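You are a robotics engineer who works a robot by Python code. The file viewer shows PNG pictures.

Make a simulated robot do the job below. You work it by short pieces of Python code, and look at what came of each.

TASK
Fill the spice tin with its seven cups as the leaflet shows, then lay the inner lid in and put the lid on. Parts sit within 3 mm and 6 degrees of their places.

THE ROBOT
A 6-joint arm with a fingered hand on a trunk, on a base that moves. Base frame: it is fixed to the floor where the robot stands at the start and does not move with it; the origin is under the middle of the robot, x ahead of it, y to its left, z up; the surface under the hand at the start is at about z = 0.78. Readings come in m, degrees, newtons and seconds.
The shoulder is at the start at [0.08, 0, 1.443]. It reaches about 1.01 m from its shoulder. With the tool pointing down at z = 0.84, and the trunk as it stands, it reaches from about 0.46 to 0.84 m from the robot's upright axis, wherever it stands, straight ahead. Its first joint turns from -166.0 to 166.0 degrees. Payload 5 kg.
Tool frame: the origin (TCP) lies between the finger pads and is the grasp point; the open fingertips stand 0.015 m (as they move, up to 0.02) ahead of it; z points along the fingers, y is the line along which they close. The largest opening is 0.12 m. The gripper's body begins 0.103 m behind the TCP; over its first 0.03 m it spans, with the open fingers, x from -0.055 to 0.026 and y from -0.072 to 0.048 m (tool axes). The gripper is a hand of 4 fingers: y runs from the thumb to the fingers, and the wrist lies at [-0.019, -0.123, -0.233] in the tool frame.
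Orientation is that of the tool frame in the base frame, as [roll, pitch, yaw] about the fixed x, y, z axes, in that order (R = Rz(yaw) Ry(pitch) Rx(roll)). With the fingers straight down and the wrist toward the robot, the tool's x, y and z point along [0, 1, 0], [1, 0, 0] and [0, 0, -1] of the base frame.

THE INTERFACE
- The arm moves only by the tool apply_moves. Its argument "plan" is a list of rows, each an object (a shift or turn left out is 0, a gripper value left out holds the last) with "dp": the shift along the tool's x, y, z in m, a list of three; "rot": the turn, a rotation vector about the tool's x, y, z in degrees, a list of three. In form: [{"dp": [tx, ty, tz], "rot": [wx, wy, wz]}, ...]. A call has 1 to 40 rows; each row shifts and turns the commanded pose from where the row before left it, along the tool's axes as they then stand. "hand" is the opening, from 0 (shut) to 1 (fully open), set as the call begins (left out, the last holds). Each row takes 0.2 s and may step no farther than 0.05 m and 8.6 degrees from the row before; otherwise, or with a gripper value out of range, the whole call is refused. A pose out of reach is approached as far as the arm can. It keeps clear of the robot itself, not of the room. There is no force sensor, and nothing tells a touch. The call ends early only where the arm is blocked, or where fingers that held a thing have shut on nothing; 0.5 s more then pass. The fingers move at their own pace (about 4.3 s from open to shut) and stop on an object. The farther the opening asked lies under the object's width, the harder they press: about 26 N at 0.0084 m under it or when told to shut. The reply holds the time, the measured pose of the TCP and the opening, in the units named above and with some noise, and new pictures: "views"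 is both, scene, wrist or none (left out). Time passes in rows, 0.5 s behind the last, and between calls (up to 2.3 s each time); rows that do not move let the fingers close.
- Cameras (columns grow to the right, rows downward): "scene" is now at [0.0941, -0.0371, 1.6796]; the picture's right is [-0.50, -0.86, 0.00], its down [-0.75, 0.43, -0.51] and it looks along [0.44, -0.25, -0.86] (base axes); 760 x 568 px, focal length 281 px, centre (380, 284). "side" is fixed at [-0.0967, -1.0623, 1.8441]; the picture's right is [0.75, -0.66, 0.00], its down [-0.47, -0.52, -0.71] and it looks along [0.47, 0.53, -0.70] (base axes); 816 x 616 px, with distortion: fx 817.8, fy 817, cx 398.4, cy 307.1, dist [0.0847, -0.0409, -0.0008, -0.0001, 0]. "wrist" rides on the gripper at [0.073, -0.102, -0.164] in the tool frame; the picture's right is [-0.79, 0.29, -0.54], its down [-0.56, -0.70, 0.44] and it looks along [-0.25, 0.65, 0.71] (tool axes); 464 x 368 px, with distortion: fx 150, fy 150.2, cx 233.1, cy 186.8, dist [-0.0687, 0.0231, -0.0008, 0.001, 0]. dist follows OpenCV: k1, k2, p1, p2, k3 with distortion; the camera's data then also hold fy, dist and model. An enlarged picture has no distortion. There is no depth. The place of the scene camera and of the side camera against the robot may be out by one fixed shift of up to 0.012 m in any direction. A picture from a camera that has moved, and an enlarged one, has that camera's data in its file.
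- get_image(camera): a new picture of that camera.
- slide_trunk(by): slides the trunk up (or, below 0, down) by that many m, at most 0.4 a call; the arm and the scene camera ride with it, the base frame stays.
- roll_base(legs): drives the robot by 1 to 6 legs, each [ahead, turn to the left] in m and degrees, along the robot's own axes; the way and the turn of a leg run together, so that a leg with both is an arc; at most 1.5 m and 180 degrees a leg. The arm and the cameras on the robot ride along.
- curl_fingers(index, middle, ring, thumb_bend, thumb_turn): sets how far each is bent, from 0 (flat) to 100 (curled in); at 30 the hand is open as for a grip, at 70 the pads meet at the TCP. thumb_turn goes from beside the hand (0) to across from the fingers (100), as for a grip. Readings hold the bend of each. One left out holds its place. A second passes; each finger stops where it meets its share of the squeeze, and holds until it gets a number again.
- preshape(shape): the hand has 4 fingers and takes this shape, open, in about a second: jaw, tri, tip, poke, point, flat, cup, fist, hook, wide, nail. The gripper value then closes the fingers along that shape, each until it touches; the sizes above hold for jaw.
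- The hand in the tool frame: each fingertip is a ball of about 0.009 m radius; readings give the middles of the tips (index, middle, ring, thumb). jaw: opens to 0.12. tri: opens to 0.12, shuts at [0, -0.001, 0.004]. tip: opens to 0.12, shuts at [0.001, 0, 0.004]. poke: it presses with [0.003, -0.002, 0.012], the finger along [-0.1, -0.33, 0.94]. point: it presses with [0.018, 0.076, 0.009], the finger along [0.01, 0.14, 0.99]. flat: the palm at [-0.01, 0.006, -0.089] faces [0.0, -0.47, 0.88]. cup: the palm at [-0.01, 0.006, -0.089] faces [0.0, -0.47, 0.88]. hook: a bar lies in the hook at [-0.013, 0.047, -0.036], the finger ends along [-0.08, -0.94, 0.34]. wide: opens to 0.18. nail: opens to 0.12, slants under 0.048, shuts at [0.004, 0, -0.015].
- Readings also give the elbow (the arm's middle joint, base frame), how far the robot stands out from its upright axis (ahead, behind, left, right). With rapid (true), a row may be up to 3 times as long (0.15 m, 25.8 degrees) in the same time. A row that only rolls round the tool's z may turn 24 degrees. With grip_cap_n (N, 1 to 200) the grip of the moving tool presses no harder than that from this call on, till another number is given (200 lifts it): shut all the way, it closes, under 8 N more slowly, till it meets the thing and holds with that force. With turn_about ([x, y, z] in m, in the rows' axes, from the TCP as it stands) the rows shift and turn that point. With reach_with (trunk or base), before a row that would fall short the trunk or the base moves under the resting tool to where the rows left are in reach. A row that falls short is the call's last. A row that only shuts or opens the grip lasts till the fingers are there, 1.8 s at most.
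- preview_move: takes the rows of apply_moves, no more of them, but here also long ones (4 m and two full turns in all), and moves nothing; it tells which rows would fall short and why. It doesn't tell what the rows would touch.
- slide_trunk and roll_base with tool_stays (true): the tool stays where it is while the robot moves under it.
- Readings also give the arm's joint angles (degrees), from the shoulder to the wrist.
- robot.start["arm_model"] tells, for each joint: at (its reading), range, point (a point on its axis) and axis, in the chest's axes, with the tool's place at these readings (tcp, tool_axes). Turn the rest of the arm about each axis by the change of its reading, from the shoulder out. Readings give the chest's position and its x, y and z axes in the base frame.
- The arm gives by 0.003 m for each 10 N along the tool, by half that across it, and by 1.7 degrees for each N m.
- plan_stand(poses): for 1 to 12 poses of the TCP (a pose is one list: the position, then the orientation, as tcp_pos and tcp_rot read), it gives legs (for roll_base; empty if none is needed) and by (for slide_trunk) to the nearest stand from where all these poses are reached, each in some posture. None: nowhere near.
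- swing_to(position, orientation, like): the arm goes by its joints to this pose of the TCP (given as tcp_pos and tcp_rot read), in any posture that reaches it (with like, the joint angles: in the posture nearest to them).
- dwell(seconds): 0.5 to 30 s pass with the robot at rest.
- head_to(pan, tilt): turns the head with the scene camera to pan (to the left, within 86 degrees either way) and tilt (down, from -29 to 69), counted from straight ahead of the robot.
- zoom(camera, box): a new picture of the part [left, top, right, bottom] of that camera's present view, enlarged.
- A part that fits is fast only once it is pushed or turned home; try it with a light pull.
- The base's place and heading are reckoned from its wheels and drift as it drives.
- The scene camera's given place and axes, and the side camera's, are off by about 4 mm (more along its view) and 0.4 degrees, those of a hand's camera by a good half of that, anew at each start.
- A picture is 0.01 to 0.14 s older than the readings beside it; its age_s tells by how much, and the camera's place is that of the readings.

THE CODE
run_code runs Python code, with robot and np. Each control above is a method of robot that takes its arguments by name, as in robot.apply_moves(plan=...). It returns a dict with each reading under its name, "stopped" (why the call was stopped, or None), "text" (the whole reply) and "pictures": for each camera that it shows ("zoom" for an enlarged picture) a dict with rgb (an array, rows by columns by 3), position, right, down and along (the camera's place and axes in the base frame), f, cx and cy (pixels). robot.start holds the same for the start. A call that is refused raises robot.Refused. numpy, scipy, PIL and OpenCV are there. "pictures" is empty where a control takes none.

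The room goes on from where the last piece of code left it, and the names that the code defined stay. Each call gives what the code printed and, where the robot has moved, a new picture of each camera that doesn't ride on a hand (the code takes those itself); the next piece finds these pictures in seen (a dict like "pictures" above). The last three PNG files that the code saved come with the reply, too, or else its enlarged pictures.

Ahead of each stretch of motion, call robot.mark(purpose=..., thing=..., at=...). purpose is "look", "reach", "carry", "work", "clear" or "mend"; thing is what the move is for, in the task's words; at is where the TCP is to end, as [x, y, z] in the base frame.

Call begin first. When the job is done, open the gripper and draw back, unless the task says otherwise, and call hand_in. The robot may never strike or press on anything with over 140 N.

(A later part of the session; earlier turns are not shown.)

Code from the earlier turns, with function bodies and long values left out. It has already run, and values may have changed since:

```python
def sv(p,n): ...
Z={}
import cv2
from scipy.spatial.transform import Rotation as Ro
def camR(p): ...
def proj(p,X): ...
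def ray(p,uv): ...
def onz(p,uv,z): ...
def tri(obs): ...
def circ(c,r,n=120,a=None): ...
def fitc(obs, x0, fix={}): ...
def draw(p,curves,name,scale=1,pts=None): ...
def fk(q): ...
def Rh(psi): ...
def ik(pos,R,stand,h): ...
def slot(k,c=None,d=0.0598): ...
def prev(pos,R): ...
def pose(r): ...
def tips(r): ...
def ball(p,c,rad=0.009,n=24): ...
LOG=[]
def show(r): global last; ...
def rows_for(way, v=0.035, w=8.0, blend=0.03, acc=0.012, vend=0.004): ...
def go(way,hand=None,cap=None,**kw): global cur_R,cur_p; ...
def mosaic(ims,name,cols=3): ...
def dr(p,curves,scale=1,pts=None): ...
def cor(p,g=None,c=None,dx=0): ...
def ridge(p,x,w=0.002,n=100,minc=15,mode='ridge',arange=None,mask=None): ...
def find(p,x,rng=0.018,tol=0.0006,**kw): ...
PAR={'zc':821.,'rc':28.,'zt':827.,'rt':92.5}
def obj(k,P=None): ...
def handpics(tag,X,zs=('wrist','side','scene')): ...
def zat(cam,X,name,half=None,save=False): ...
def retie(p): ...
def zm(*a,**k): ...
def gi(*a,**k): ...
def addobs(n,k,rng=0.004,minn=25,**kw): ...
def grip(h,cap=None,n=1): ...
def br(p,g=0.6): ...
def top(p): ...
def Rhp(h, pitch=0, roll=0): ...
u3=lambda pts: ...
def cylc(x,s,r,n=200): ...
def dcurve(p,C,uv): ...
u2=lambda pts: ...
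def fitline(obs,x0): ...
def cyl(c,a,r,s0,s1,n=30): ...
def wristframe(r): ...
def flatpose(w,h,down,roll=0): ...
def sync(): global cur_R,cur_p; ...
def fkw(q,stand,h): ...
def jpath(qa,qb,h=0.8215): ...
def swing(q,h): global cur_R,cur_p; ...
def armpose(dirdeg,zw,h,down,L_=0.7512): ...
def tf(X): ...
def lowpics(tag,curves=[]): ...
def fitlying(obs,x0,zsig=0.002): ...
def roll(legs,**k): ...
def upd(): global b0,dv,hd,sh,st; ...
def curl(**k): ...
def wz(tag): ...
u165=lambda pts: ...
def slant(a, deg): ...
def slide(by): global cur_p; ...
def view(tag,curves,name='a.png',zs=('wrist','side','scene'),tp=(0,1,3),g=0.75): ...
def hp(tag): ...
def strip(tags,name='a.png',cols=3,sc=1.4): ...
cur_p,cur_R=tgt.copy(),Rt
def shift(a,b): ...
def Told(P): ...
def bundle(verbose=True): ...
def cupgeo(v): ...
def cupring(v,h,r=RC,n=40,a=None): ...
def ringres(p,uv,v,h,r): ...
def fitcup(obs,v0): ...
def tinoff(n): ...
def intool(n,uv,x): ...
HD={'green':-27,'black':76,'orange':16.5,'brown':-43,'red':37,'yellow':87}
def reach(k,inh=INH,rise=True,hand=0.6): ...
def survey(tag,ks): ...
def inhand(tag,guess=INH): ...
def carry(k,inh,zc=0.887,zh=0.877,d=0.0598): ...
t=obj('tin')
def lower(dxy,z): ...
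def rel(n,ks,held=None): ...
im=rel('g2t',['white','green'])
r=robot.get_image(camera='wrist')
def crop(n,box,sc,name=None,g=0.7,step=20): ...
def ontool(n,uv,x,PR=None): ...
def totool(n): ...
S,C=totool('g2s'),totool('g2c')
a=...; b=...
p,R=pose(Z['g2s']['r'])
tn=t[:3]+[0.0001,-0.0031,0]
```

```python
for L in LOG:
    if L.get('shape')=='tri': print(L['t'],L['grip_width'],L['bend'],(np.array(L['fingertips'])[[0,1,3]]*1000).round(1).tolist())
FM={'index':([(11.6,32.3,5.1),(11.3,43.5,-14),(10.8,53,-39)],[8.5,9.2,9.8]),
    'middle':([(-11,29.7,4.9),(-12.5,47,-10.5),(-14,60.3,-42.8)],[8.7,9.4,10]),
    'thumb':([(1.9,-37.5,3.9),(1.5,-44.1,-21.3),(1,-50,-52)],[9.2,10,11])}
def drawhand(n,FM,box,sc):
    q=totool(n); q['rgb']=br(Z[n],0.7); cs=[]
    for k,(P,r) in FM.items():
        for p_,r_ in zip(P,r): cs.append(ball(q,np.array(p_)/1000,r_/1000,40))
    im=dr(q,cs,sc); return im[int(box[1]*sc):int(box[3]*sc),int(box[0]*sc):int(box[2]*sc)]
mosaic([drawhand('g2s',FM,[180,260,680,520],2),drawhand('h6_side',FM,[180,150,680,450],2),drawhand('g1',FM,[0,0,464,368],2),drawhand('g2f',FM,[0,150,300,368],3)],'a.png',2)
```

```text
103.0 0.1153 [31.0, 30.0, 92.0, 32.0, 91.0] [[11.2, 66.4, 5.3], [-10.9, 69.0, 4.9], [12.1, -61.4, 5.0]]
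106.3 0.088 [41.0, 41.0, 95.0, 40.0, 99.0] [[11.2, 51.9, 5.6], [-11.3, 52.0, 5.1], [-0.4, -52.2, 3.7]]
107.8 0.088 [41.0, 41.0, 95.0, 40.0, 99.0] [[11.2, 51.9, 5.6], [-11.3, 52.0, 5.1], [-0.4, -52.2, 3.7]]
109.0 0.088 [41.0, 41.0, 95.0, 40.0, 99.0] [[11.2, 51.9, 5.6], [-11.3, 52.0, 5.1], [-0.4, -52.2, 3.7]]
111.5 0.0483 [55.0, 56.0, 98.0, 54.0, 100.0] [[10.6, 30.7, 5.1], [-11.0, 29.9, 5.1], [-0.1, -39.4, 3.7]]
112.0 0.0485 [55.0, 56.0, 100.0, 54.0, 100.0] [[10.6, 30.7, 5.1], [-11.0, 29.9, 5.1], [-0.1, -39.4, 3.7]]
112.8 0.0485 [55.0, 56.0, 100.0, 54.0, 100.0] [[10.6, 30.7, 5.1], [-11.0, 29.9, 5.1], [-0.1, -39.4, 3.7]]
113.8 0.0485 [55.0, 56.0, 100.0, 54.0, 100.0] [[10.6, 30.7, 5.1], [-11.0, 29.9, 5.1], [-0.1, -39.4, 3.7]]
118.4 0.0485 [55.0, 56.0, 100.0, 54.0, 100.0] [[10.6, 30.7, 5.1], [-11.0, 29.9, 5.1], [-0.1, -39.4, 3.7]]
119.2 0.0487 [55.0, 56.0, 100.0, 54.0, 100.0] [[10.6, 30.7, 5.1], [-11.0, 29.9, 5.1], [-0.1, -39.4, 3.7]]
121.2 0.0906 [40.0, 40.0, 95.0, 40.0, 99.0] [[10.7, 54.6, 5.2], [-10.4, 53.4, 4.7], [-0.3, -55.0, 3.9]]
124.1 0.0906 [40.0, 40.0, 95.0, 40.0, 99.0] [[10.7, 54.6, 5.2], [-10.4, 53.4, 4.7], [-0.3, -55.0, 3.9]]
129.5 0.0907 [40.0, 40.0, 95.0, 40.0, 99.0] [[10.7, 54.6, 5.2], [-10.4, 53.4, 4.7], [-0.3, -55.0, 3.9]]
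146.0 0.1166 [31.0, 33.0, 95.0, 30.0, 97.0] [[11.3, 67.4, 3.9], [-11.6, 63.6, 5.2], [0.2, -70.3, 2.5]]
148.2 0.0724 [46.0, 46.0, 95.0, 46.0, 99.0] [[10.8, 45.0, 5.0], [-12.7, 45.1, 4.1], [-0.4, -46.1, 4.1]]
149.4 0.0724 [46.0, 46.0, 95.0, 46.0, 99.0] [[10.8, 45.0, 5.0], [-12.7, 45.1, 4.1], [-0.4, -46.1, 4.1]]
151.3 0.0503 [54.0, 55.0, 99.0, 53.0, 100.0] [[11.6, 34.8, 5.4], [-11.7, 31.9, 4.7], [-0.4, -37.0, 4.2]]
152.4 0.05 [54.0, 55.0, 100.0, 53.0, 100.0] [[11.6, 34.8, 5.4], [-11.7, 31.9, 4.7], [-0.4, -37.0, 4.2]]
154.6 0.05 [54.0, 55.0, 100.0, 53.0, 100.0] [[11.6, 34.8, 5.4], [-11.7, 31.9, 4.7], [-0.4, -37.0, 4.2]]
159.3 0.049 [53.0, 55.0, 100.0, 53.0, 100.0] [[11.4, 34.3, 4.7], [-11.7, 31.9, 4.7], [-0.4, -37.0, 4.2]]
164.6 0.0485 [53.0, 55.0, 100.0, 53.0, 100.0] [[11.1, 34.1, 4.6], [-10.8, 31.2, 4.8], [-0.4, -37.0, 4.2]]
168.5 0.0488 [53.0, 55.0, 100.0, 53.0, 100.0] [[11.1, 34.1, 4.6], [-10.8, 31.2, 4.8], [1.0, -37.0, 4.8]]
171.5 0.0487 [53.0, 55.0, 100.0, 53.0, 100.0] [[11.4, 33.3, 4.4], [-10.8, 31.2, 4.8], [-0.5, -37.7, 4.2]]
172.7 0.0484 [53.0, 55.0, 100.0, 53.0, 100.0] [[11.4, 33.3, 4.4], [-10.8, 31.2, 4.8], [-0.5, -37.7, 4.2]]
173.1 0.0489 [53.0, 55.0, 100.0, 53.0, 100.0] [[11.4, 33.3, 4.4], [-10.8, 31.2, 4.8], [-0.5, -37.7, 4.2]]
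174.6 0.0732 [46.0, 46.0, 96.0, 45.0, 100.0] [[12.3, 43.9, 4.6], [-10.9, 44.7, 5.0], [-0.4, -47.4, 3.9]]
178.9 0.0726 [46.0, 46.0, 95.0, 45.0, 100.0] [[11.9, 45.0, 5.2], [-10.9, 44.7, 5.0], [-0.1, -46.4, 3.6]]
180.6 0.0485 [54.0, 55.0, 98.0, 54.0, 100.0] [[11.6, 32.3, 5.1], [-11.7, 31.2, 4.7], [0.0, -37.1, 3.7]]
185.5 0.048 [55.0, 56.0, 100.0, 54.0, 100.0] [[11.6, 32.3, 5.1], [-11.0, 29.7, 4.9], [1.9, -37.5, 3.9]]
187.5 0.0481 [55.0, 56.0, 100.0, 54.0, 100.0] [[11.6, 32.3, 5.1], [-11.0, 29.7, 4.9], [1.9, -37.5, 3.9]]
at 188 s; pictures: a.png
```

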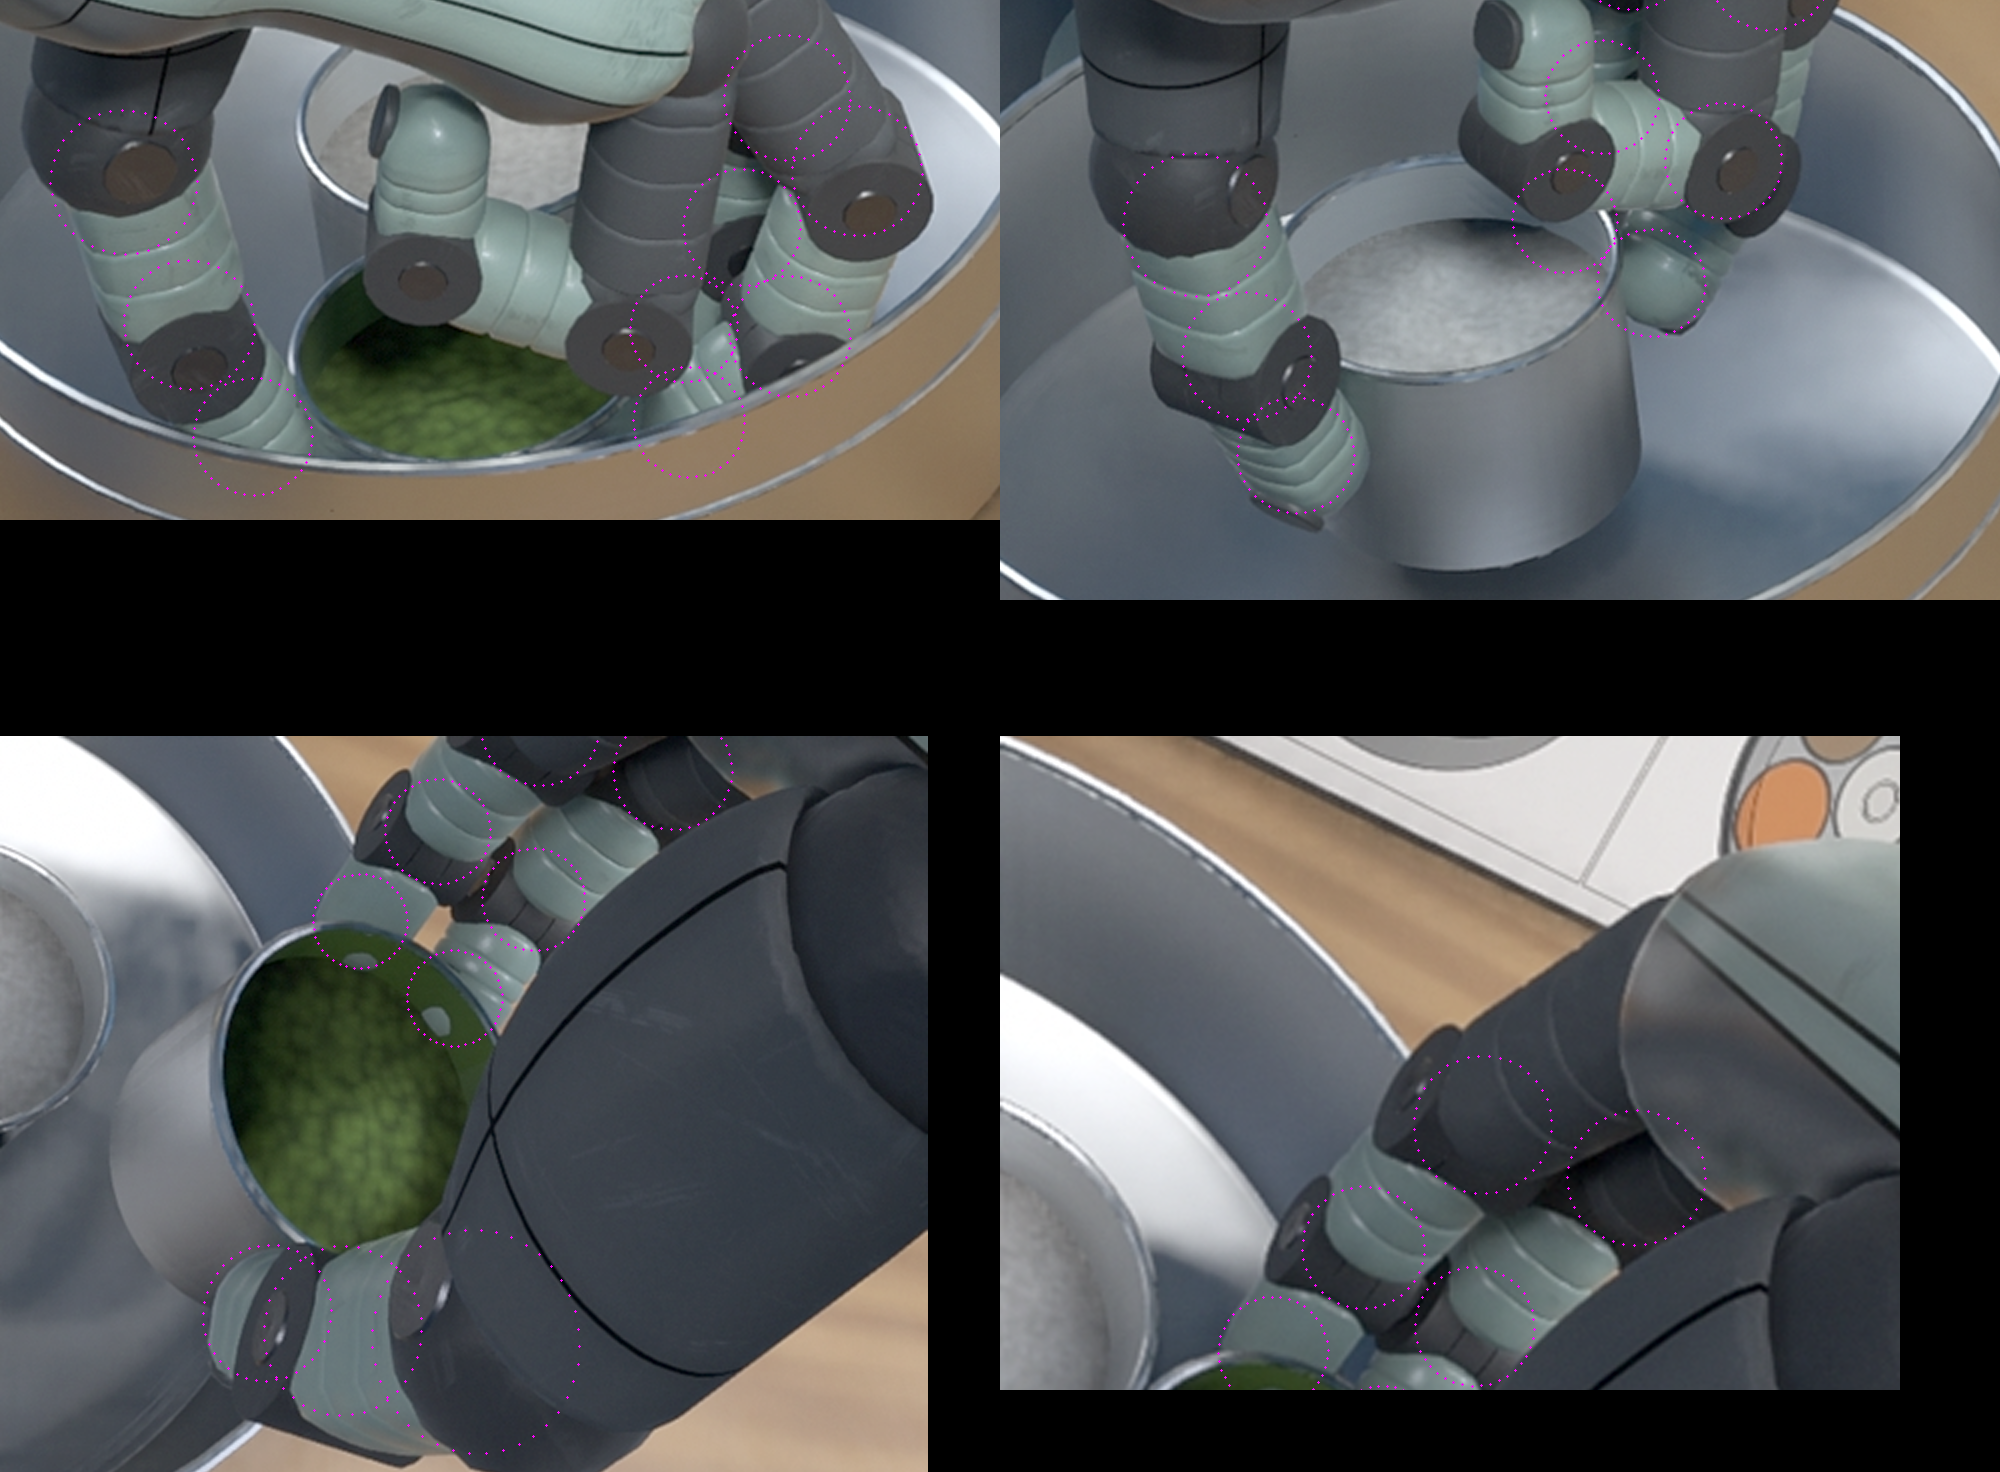

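```python
FM={'index':([(11.4,32.6,5.1),(12,43.5,-14),(12,53,-39)],[8.5,9.3,9.8]),
    'middle':([(-11,30.3,4.9),(-12.5,47,-10.5),(-14,60.3,-42.8)],[8.7,9.8,10.2]),
    'thumb':([(0,-37.5,3.9),(0,-44.5,-21.3),(0,-50,-52)],[9.2,10,11])}
CY=-2.2
def spheres(fm,op=0):
    out={}
    for k,(P,r) in fm.items():
        P=np.array(P,float).copy(); sg=-1 if k=='thumb' else 1; P[:,1]+=sg*op*np.array([1,0.75,0.45])
        s=np.linspace(0,2,41); out[k]=np.c_[[np.interp(s,[0,1,2],P[:,j]) for j in range(3)]+[np.interp(s,[0,1,2],r)]].T
    return out
def Rl(h,lean=0,pitch=0): return Rh(h)@Ro.from_euler('xy',[pitch,lean],degrees=True).as_matrix()
def clear(alpha,nb,lean=0,pitch=0,depth=12.3,op=0,fm=None,cx=0.3,d=59.8,rc=28.6,cy=None,dz=(0,)):
    # local frame: tin centre at 0, cup at (d,0), z=0 at the cups' rims
    R=Rl(alpha,lean,pitch); res={}
    for k,S in spheres(fm or FM,op).items():
        X0=(S[:,:3]-[cx,CY if cy is None else cy,4.5])@R.T+[d,0,-depth]
        X=np.concatenate([X0+[0,0,z] for z in dz]); r=np.tile(S[:,3],len(dz))
        res[k+'-wall']=(np.hypot(np.maximum(91.3-np.hypot(X[:,0],X[:,1]),0),np.maximum(X[:,2]-7,0))-r).min()
        for nm,c in [('white',(0,0))]+[('nb%d'%a,(59.8*np.cos(np.radians(a)),59.8*np.sin(np.radians(a)))) for a in nb]:
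            res[k+'-'+nm]=(np.hypot(np.hypot(X[:,0]-c[0],X[:,1]-c[1])-rc,np.maximum(X[:,2],0))-r).min()
    return res
def low(res,n=4): return ', '.join('%s %.1f'%kv for kv in sorted(res.items(),key=lambda kv:kv[1])[:n])
print('now',low(clear(98,[],d=55.7,cx=1.5)))
for a in (100,105,110,115,120): print('CCW',a,low(clear(a,[],cx=1.5)),'| open',low(clear(a,[],op=4,cx=1.5)))
for a in (-95,-98,-101,-104,-107,-110): print('CW',a,low(clear(a,[60])),'| open',low(clear(a,[60],op=3)))
for nm,al,nb in [('CW thumb in corner',range(-120,-85),[60]),('CCW thumb in corner',range(85,125),[-60])]:
    for lean in (-20,-15,-10,-5,0,5,10,15,20):
        for pitch in (-10,0,10):
            b=max(al,key=lambda a:min(clear(a,nb,lean,pitch,op=1.5).values())); print(nm,lean,pitch,b,low(clear(b,nb,lean,pitch,op=1.5)))
```

```text
now middle-wall -0.6, thumb-wall 6.7, index-white 15.6, index-wall 22.0
CCW 100 middle-wall -2.4, thumb-wall 2.3, index-white 17.6, index-wall 21.0 | open middle-wall -3.7, thumb-wall 0.2, index-wall 19.3, index-white 19.5
CCW 105 thumb-wall -0.2, middle-wall 0.9, index-white 14.5, index-wall 24.8 | open thumb-wall -2.4, middle-wall -0.3, index-white 16.1, index-wall 23.3
CCW 110 thumb-wall -2.6, middle-wall 4.4, index-white 11.4, index-wall 28.8 | open thumb-wall -4.9, middle-wall 3.3, index-white 12.7, index-wall 27.4
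CCW 115 thumb-wall -4.8, middle-wall 8.0, index-white 8.2, middle-white 29.8 | open thumb-wall -7.2, middle-wall 7.0, index-white 9.2, middle-white 30.3
CCW 120 thumb-wall -6.8, index-white 5.1, middle-wall 11.8, middle-white 27.0 | open thumb-wall -9.4, index-white 5.7, middle-wall 10.9, middle-white 27.3
CW -95 thumb-nb60 -2.6, index-wall -0.3, thumb-wall 6.3, middle-wall 15.2 | open thumb-nb60 -3.3, index-wall -1.4, thumb-wall 4.9, middle-wall 13.9
CW -98 thumb-nb60 -0.7, index-wall 1.5, thumb-wall 4.7, middle-white 16.4 | open thumb-nb60 -1.2, index-wall 0.4, thumb-wall 3.2, middle-wall 16.3
CW -101 thumb-nb60 1.3, thumb-wall 3.1, index-wall 3.3, middle-white 14.6 | open thumb-nb60 0.9, thumb-wall 1.5, index-wall 2.4, middle-white 15.9
CW -104 thumb-wall 1.5, thumb-nb60 3.3, index-wall 5.2, middle-white 12.8 | open thumb-wall -0.1, thumb-nb60 3.1, index-wall 4.3, middle-white 13.9
CW -107 thumb-wall 0.0, thumb-nb60 5.3, index-wall 7.2, middle-white 11.0 | open thumb-wall -1.7, thumb-nb60 5.3, index-wall 6.3, middle-white 12.0
CW -110 thumb-wall -1.4, thumb-nb60 7.3, middle-white 9.2, index-wall 9.2 | open thumb-wall -3.2, thumb-nb60 7.4, index-wall 8.4, middle-white 10.0
CW thumb in corner -20 -10 -96 index-wall -5.3, thumb-wall -5.1, thumb-nb60 -2.8, middle-wall 13.7
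CW thumb in corner -20 0 -103 thumb-wall -4.6, index-wall -4.3, thumb-nb60 3.5, middle-white 14.5
CW thumb in corner -20 10 -110 thumb-wall -4.0, index-wall -3.7, middle-white 8.0, thumb-nb60 10.2
CW thumb in corner -15 -10 -95 index-wall -3.5, thumb-wall -3.0, thumb-nb60 -2.9, middle-wall 14.7
CW thumb in corner -15 0 -102 index-wall -2.6, thumb-wall -2.5, thumb-nb60 2.8, middle-white 14.8
CW thumb in corner -15 10 -109 thumb-wall -2.1, index-wall -2.0, middle-white 8.9, thumb-nb60 9.0
CW thumb in corner -10 -10 -96 thumb-wall -2.1, thumb-nb60 -1.9, index-wall -0.8, middle-wall 17.0
CW thumb in corner -10 0 -102 thumb-wall -1.0, index-wall -0.5, thumb-nb60 2.7, middle-white 14.7
CW thumb in corner -10 10 -108 index-wall -0.5, thumb-wall -0.3, thumb-nb60 7.7, middle-white 9.8
CW thumb in corner -5 -10 -97 thumb-nb60 -1.5, thumb-wall -1.2, index-wall 1.8, middle-white 17.9
CW thumb in corner -5 0 -101 thumb-wall 0.9, index-wall 1.0, thumb-nb60 2.1, middle-white 15.2
CW thumb in corner -5 10 -108 thumb-wall 1.0, index-wall 1.7, thumb-nb60 7.1, middle-white 10.2
CW thumb in corner 0 -10 -99 thumb-nb60 -1.0, thumb-wall -1.0, index-wall 4.9, middle-white 16.2
CW thumb in corner 0 0 -102 thumb-wall 1.8, thumb-nb60 1.8, index-wall 3.5, middle-white 14.6
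CW thumb in corner 0 10 -107 thumb-wall 2.8, index-wall 3.0, thumb-nb60 5.7, middle-white 11.3
CW thumb in corner 5 -10 -101 thumb-wall -0.9, thumb-nb60 -0.6, index-wall 7.9, middle-white 14.6
CW thumb in corner 5 0 -104 thumb-wall 2.0, thumb-nb60 2.0, index-wall 6.6, middle-white 13.4
CW thumb in corner 5 10 -107 thumb-wall 4.0, thumb-nb60 4.5, index-wall 4.9, middle-white 11.8
CW thumb in corner 10 -10 -103 thumb-wall -1.0, thumb-nb60 -0.3, index-wall 10.8, middle-white 13.1
CW thumb in corner 10 0 -106 thumb-wall 2.1, thumb-nb60 2.1, index-wall 9.6, middle-white 12.3
CW thumb in corner 10 10 -109 thumb-wall 3.9, thumb-nb60 4.5, index-wall 8.2, middle-white 11.3
CW thumb in corner 15 -10 -104 thumb-nb60 -0.8, thumb-wall -0.5, middle-white 11.9, index-wall 12.2
CW thumb in corner 15 0 -108 thumb-nb60 2.1, thumb-wall 2.2, middle-white 11.2, index-wall 12.6
CW thumb in corner 15 10 -110 thumb-nb60 3.7, thumb-wall 3.8, index-wall 10.7, middle-white 11.3
CW thumb in corner 20 -10 -106 thumb-wall -0.7, thumb-nb60 -0.6, middle-white 9.6, index-wall 14.1
CW thumb in corner 20 0 -110 thumb-nb60 2.0, thumb-wall 2.1, middle-white 9.7, index-wall 14.1
CW thumb in corner 20 10 -112 thumb-wall 3.3, thumb-nb60 3.4, middle-white 10.6, index-wall 13.3
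CCW thumb in corner -20 -10 105 thumb-nb-60 -0.8, thumb-wall -0.4, index-white 9.9, middle-wall 13.0
CCW thumb in corner -20 0 109 thumb-nb-60 2.0, thumb-wall 2.3, index-white 9.9, middle-wall 11.0
CCW thumb in corner -20 10 111 thumb-wall 3.4, thumb-nb-60 3.4, middle-wall 8.5, index-white 11.7
CCW thumb in corner -15 -10 104 thumb-wall -0.8, thumb-nb-60 -0.2, middle-wall 10.5, index-white 12.0
CCW thumb in corner -15 0 107 thumb-nb-60 2.1, thumb-wall 2.3, middle-wall 8.1, index-white 12.5
CCW thumb in corner -15 10 109 thumb-nb-60 3.7, thumb-wall 3.9, middle-wall 5.2, index-white 13.0
CCW thumb in corner -10 -10 102 thumb-wall -0.8, thumb-nb-60 -0.5, middle-wall 7.2, index-white 14.5
CCW thumb in corner -10 0 105 thumb-nb-60 2.0, thumb-wall 2.3, middle-wall 5.1, index-white 14.2
CCW thumb in corner -10 10 109 middle-wall 3.4, thumb-wall 3.4, thumb-nb-60 5.1, index-white 12.4
CCW thumb in corner -5 -10 100 thumb-nb-60 -0.8, thumb-wall -0.7, middle-wall 3.9, index-white 16.7
CCW thumb in corner -5 0 103 thumb-nb-60 1.9, middle-wall 1.9, thumb-wall 2.1, index-white 15.4
CCW thumb in corner -5 10 110 thumb-wall 2.2, middle-wall 2.3, thumb-nb-60 7.0, index-white 11.1
CCW thumb in corner 0 -10 98 thumb-nb-60 -1.2, thumb-wall -0.9, middle-wall 0.7, index-white 18.3
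CCW thumb in corner 0 0 104 thumb-wall 0.3, middle-wall 0.8, thumb-nb-60 3.8, index-white 14.7
CCW thumb in corner 0 10 111 thumb-wall 0.5, middle-wall 1.1, thumb-nb-60 8.8, index-white 9.8
CCW thumb in corner 5 -10 97 middle-wall -2.0, thumb-wall -1.7, thumb-nb-60 -0.9, index-white 19.4
CCW thumb in corner 5 0 104 middle-wall -1.2, thumb-wall -1.0, thumb-nb-60 4.6, index-white 14.6
CCW thumb in corner 5 10 111 middle-wall -1.0, thumb-wall -0.7, index-white 9.3, thumb-nb-60 9.6
CCW thumb in corner 10 -10 98 thumb-wall -3.6, middle-wall -3.5, thumb-nb-60 -0.1, index-white 19.3
CCW thumb in corner 10 0 105 thumb-wall -2.9, middle-wall -2.6, thumb-nb-60 5.2, index-white 14.1
CCW thumb in corner 10 10 112 middle-wall -2.4, thumb-wall -2.4, index-white 8.2, thumb-nb-60 10.8
CCW thumb in corner 15 -10 98 middle-wall -5.5, thumb-wall -5.1, thumb-nb-60 -0.6, index-wall 18.8
CCW thumb in corner 15 0 105 middle-wall -4.8, thumb-wall -4.4, thumb-nb-60 5.3, index-white 14.2
CCW thumb in corner 15 10 113 thumb-wall -4.1, middle-wall -4.1, index-white 7.2, thumb-nb-60 12.1
CCW thumb in corner 20 -10 99 middle-wall -7.1, thumb-wall -7.1, thumb-nb-60 -0.5, index-wall 17.5
CCW thumb in corner 20 0 106 middle-wall -6.4, thumb-wall -6.3, thumb-nb-60 6.0, index-white 13.8
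CCW thumb in corner 20 10 114 thumb-wall -5.9, middle-wall -5.8, index-white 6.2, thumb-nb-60 13.3
at 188 s; pictures: none, as the robot has not moved
```

```python
PAR['tinx']+=0.1; PAR['tiny']-=3.1; t=obj('tin')
HD['green']=-19.5; R=Rh(HD['green']); inh=np.array([0.002,-0.0028,-0.0078])
s=np.r_[slot('green',t,0.0594),PAR['zs']/1000]; g=s-R@inh; g[2]=0.8212
robot.mark(purpose='mend',thing='green cup',at=g.tolist())
go([(g,R)],v=0.01,w=4,acc=0.004,vend=0.002)
zat('wrist',circ(t,0.1),'g3t'); im=rel('g3t',['white','green'])
def tinfix(tag):
    o=[]
    for cam,b in(('side',[-0.13,0.1]),('scene',[-1.39,0.41])):
        q=cor(zat(cam,circ(obj('tin'),0.1),tag+'_'+cam)); t=obj('tin'); x,uv=find(q,t,rng=0.005,n=160); x,e=fitc([(q,uv)],x,{2:t[2],3:t[3]}); o.append(((x-t)*1000)[:2]-b); print(cam,'tin moved',o[-1].round(2),len(uv))
    return np.mean(o,0)
tinfix('g3'); hp('g3')
mosaic([im,br(Z['g3_side'],0.75)],'a.png',2)
```

```text
5 rows
{'stopped': None, 't': 188.9, 'tcp_pos': [0.5066, -0.0455, 0.8213], 'tcp_rot': [179.9, 0.1, 70.3], 'grip_width': 0.0481, 'bend': [55.0, 56.0, 100.0, 54.0, 100.0], 'fingertips': [[0.0116, 0.0323, 0.0051], [-0.011, 0.0297, 0.0049], [-0.033, -0.0048, -0.0782], [0.0021, -0.0381, 0.0045]], 'joint angles': [-62.7, 4.2, 0.0, 113.6, -33.3, -98.1, 53.4]}
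  cmd [ 0.5066 -0.0465  0.8212] err mm [-0.0266  1.0339  0.1   ]
tin seen off by [-0.73  0.87 -0.16] 133 0.18
white off slot [1.3 1.5] r,phi 2.0 49.5 43
green off slot [1.1 1.4] r,phi 58.0 -123.4 42
side tin moved [-0.17 -0.31] 91
scene tin moved [-0.34 -0.13] 76
at 189 s; pictures: scene, side
```

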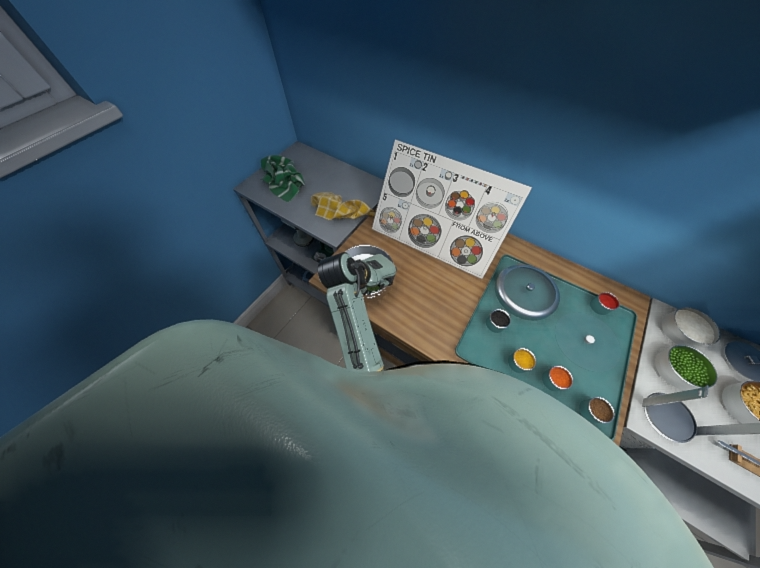

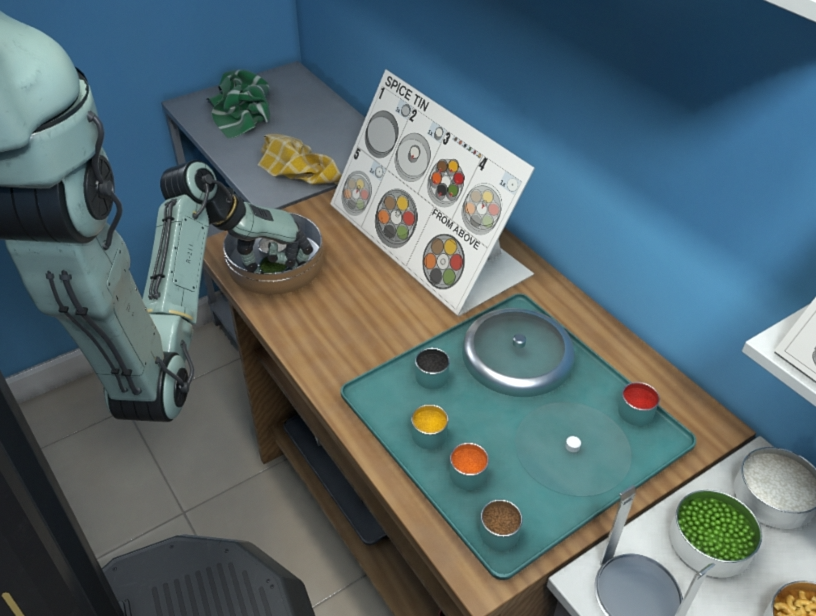

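View /workdir/runs/start0/a.png

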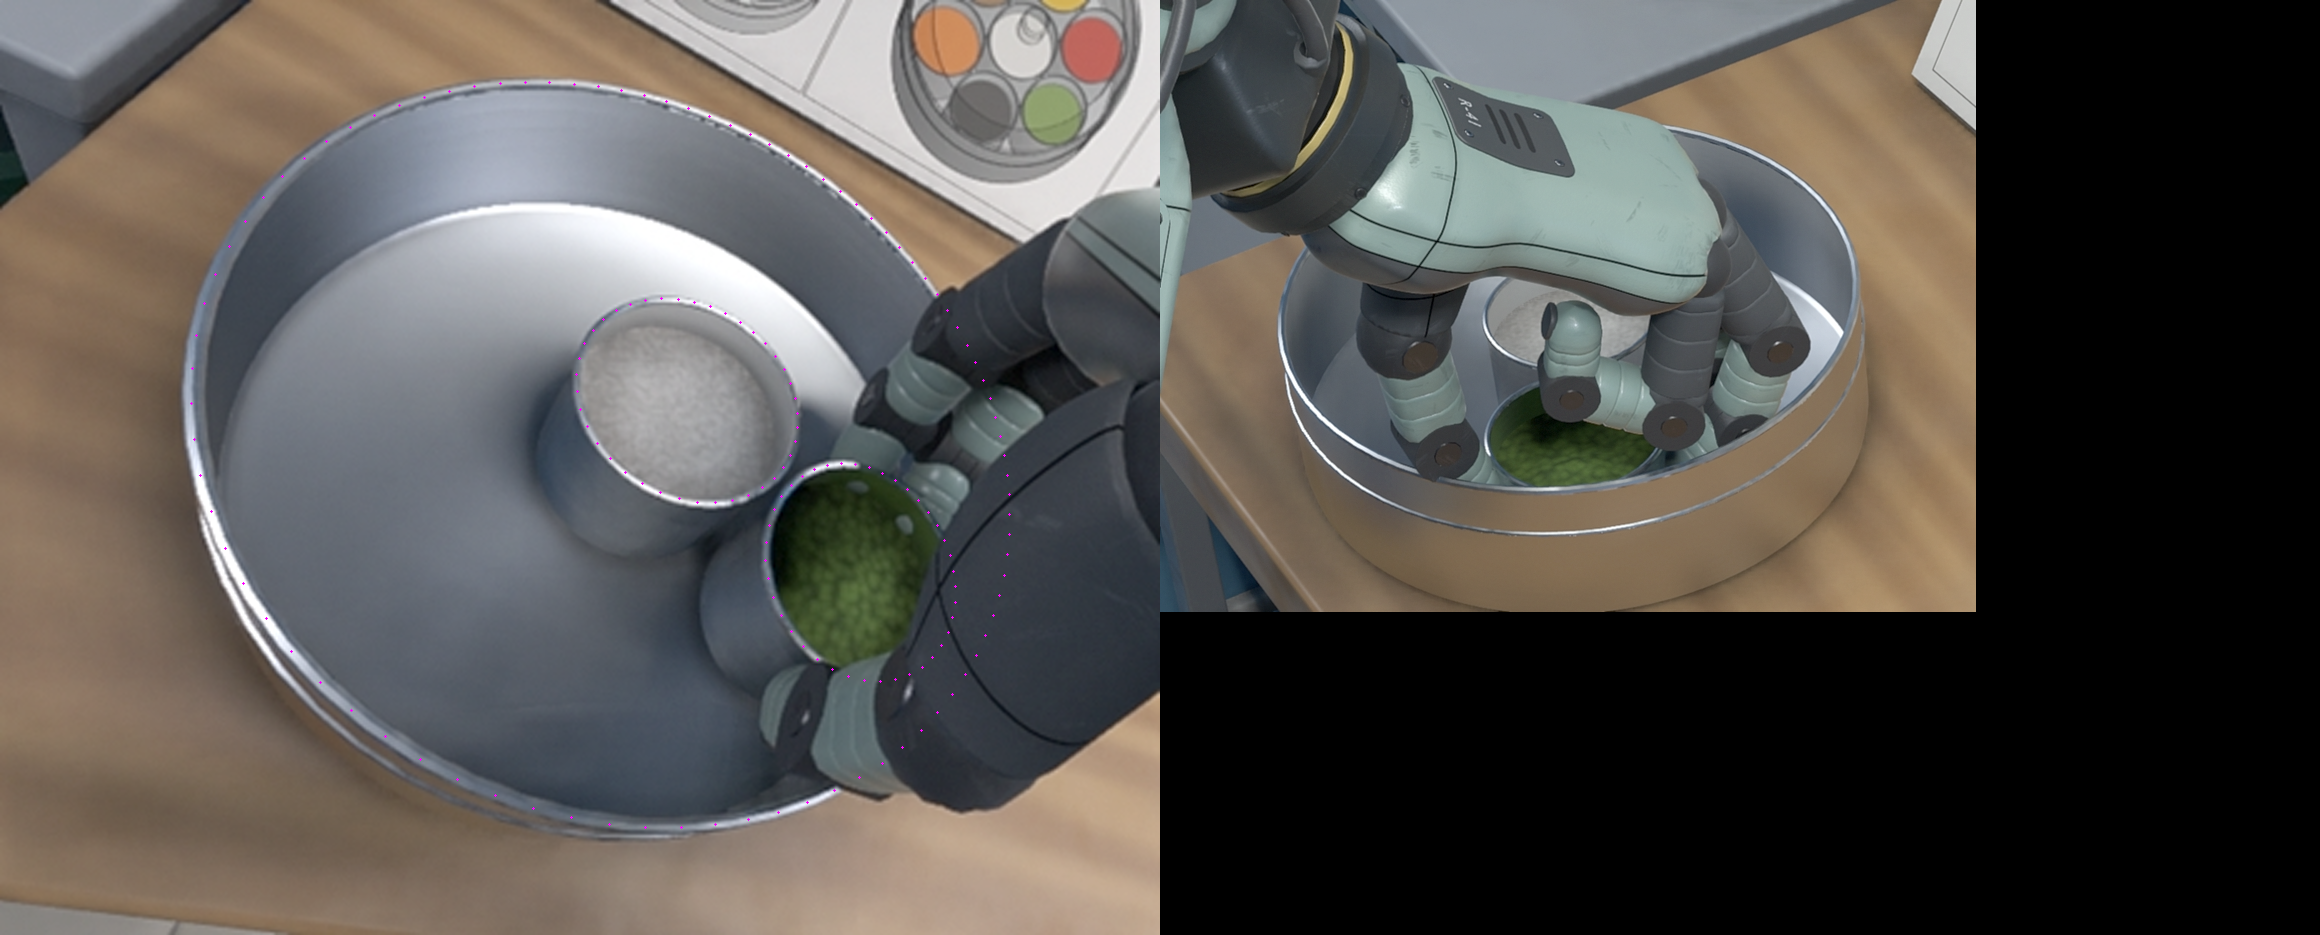

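```python
PAR['tinx']-=0.2; PAR['tiny']-=0.2; t=obj('tin')
out=survey('s2',['white','green'])
```

```text
tin seen off [-0.1  -0.08] 91
tin seen off [-1.52  0.46] 76
white off slot [-3.  -5.2  7.1] r,phi 6.0 -119.7 rms 0.93 [([0.9, 2.2], 22), ([3.0, -0.7], 20)]
green off slot [0.7 1.3 0.8] r,phi 58.3 -123.6 rms 0.22 [([1.0, 2.0], 37), ([1.3, 1.3], 28)]
at 189 s; pictures: none, as the robot has not moved
```

```python
u=np.array([np.cos(np.radians(-123.5)),np.sin(np.radians(-123.5)),0])
g=cur_p+u*0.0013+[0,0,-0.0005]
robot.mark(purpose='carry',thing='green cup',at=g.tolist())
go([(g,cur_R)],v=0.01,acc=0.004,vend=0.002)
zat('wrist',circ(t,0.1),'g4t'); im=rel('g4t',['white','green']); tinfix('g4')
robot.mark(purpose='clear',thing='green cup',at=[cur_p[0],cur_p[1],0.86])
go([(cur_p+cur_R@np.array([0.0012,-0.0022,-0.0008]),cur_R)],hand=0.475,v=0.0015,acc=0.003,vend=0.0015)
zat('wrist',circ(t,0.1),'g5t'); im2=rel('g5t',['white','green']); tinfix('g5'); hp('g5')
mosaic([im2,br(Z['g5_side'],0.75)],'c1.png',2)
```

```text
1 rows
{'stopped': None, 't': 189.4, 'tcp_pos': [0.5058, -0.0481, 0.8211], 'tcp_rot': [179.9, 0.1, 70.2], 'grip_width': 0.0476, 'bend': [55.0, 56.0, 100.0, 54.0, 100.0], 'fingertips': [[0.0116, 0.0323, 0.0051], [-0.011, 0.0297, 0.0049], [-0.033, -0.0048, -0.0782], [0.0011, -0.0377, 0.004]], 'joint angles': [-62.7, 4.0, 0.0, 113.8, -33.3, -98.1, 53.4]}
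  cmd [ 0.5059 -0.0476  0.8207] err mm [-0.1091 -0.482   0.4   ]
tin seen off by [-1.72 -1.43 -0.18] 134 0.16
white off slot [1.2 1.4] r,phi 1.9 48.7 32
green off slot [1.3 1.2] r,phi 58.1 -123.1 40
side tin moved [-0.88 -0.31] 86
scene tin moved [-0.88 -0.38] 75
2 rows
{'stopped': None, 't': 190.3, 'tcp_pos': [0.504, -0.0455, 0.8225], 'tcp_rot': [179.9, 0.1, 70.3], 'grip_width': 0.0505, 'bend': [53.0, 54.0, 100.0, 52.0, 100.0], 'fingertips': [[0.0114, 0.0352, 0.0051], [-0.0115, 0.0328, 0.0054], [-0.033, -0.0048, -0.0782], [0.0011, -0.0377, 0.004]], 'joint angles': [-63.0, 4.0, 0.0, 113.8, -33.5, -98.3, 53.7]}
  cmd [ 0.5042 -0.0458  0.8215] err mm [-0.2359  0.2524  1.    ]
tin seen off by [-4.73 -1.93  1.61] 133 0.16
white off slot [1.3 1.5] r,phi 2.0 48.1 49
green off slot [0.8 3.3] r,phi 56.6 -124.6 46
side tin moved [-4.07 -2.61] 93
scene tin moved [-4.16 -2.4 ] 78
at 191 s; pictures: scene, side
```

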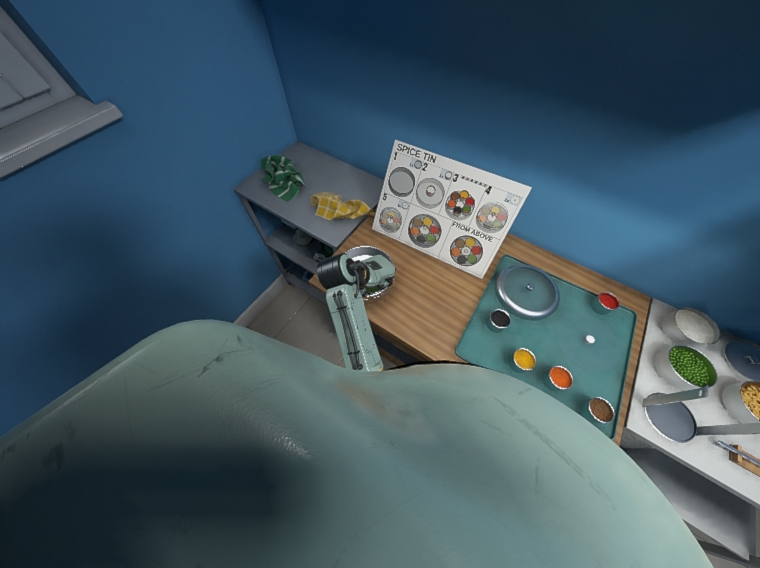

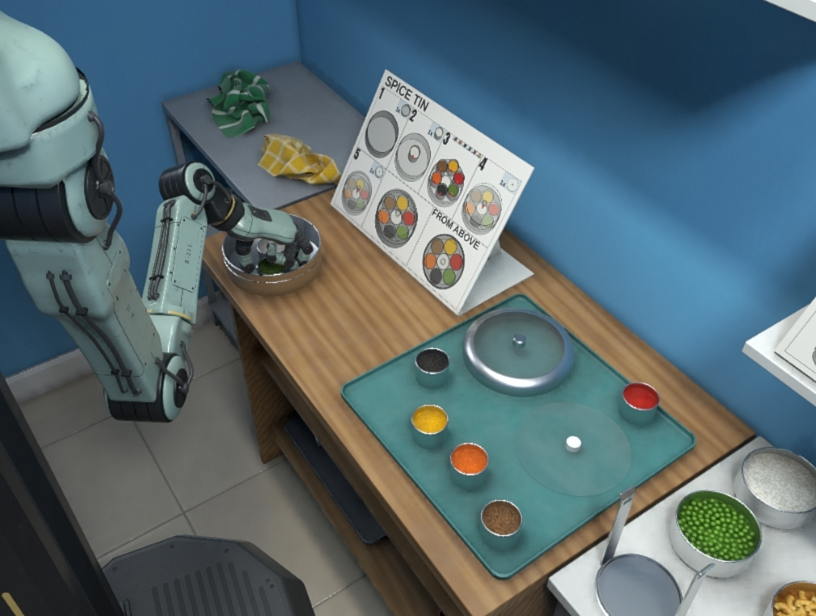

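View /workdir/runs/start0/c1.png

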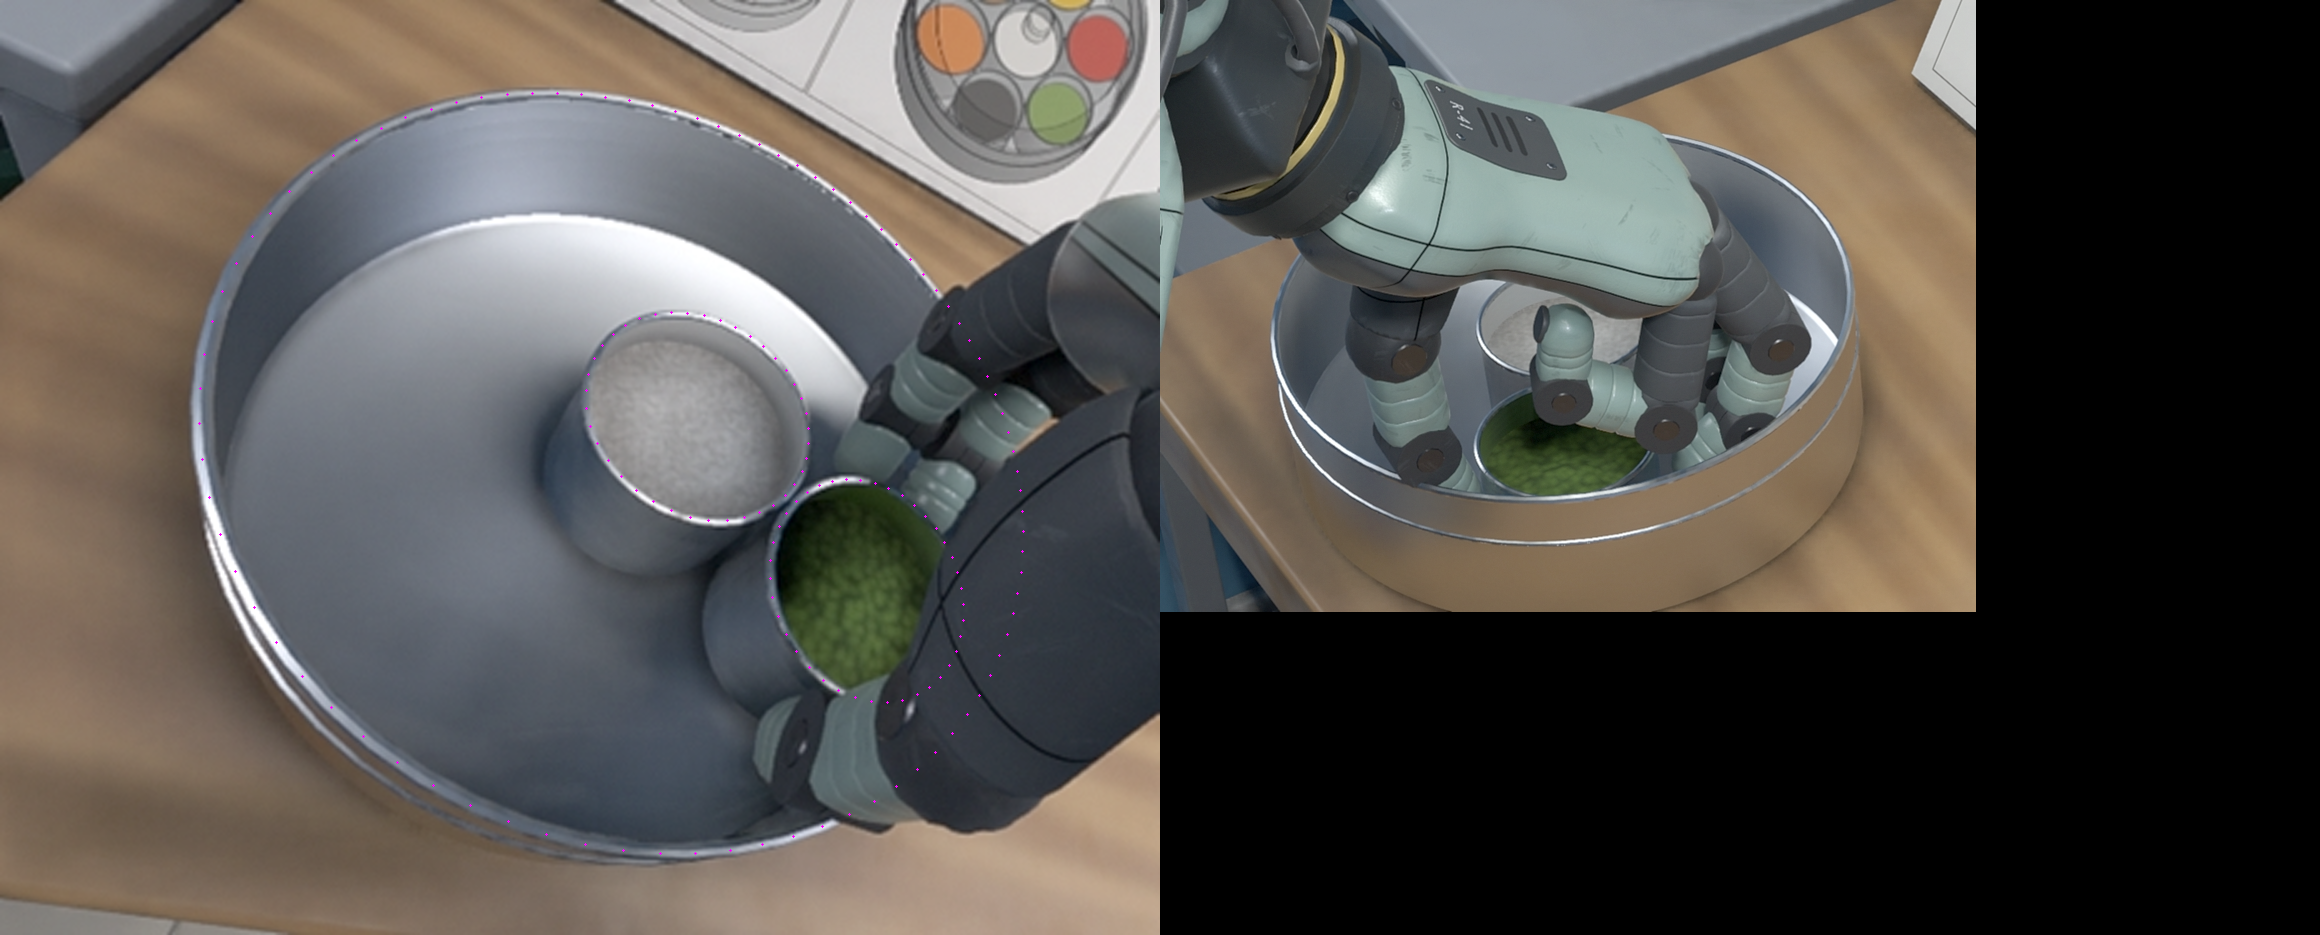

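```python
zat('wrist',circ(t,0.1),'g6t'); d=tinfix('g6'); hp('g6')
PAR['tinx']+=d[0]; PAR['tiny']+=d[1]; t=obj('tin')
im2=rel('g6t',['white','green'])
pv=robot.preview_move(plan=[{'dp':[0,0,0]}]); T=np.array(pv['fingertips at the last pose, as now bent (base frame)']); print(((T-cur_p)@cur_R*1000).round(1))
strip(['g3','g5','g6'],'d1.png')
mosaic([crop(n,[180,260,700,540],2) for n in ['g3_side','g4_side','g5_side','g6_side']],'d2.png',2)
mosaic([crop(n,[280,300,600,480],3) for n in ['g3_scene','g4_scene','g5_scene','g6_scene']],'d3.png',2)
```

```text
side tin moved [-4.08 -2.63] 94
scene tin moved [-4.16 -2.4 ] 78
tin seen off by [-0.61  0.59  1.6 ] 133 0.16
white off slot [1.3 1.5] r,phi 2.0 49.0 45
green off slot [0.8 3.2] r,phi 56.7 -124.6 46
[[ 11.8  37.    5.5]
 [-11.   35.5   5.5]
 [-33.   -5.5 -77.5]
 [  0.5 -42.9   4.5]]
at 191 s; pictures: scene, side, d1.png, d3.png
```

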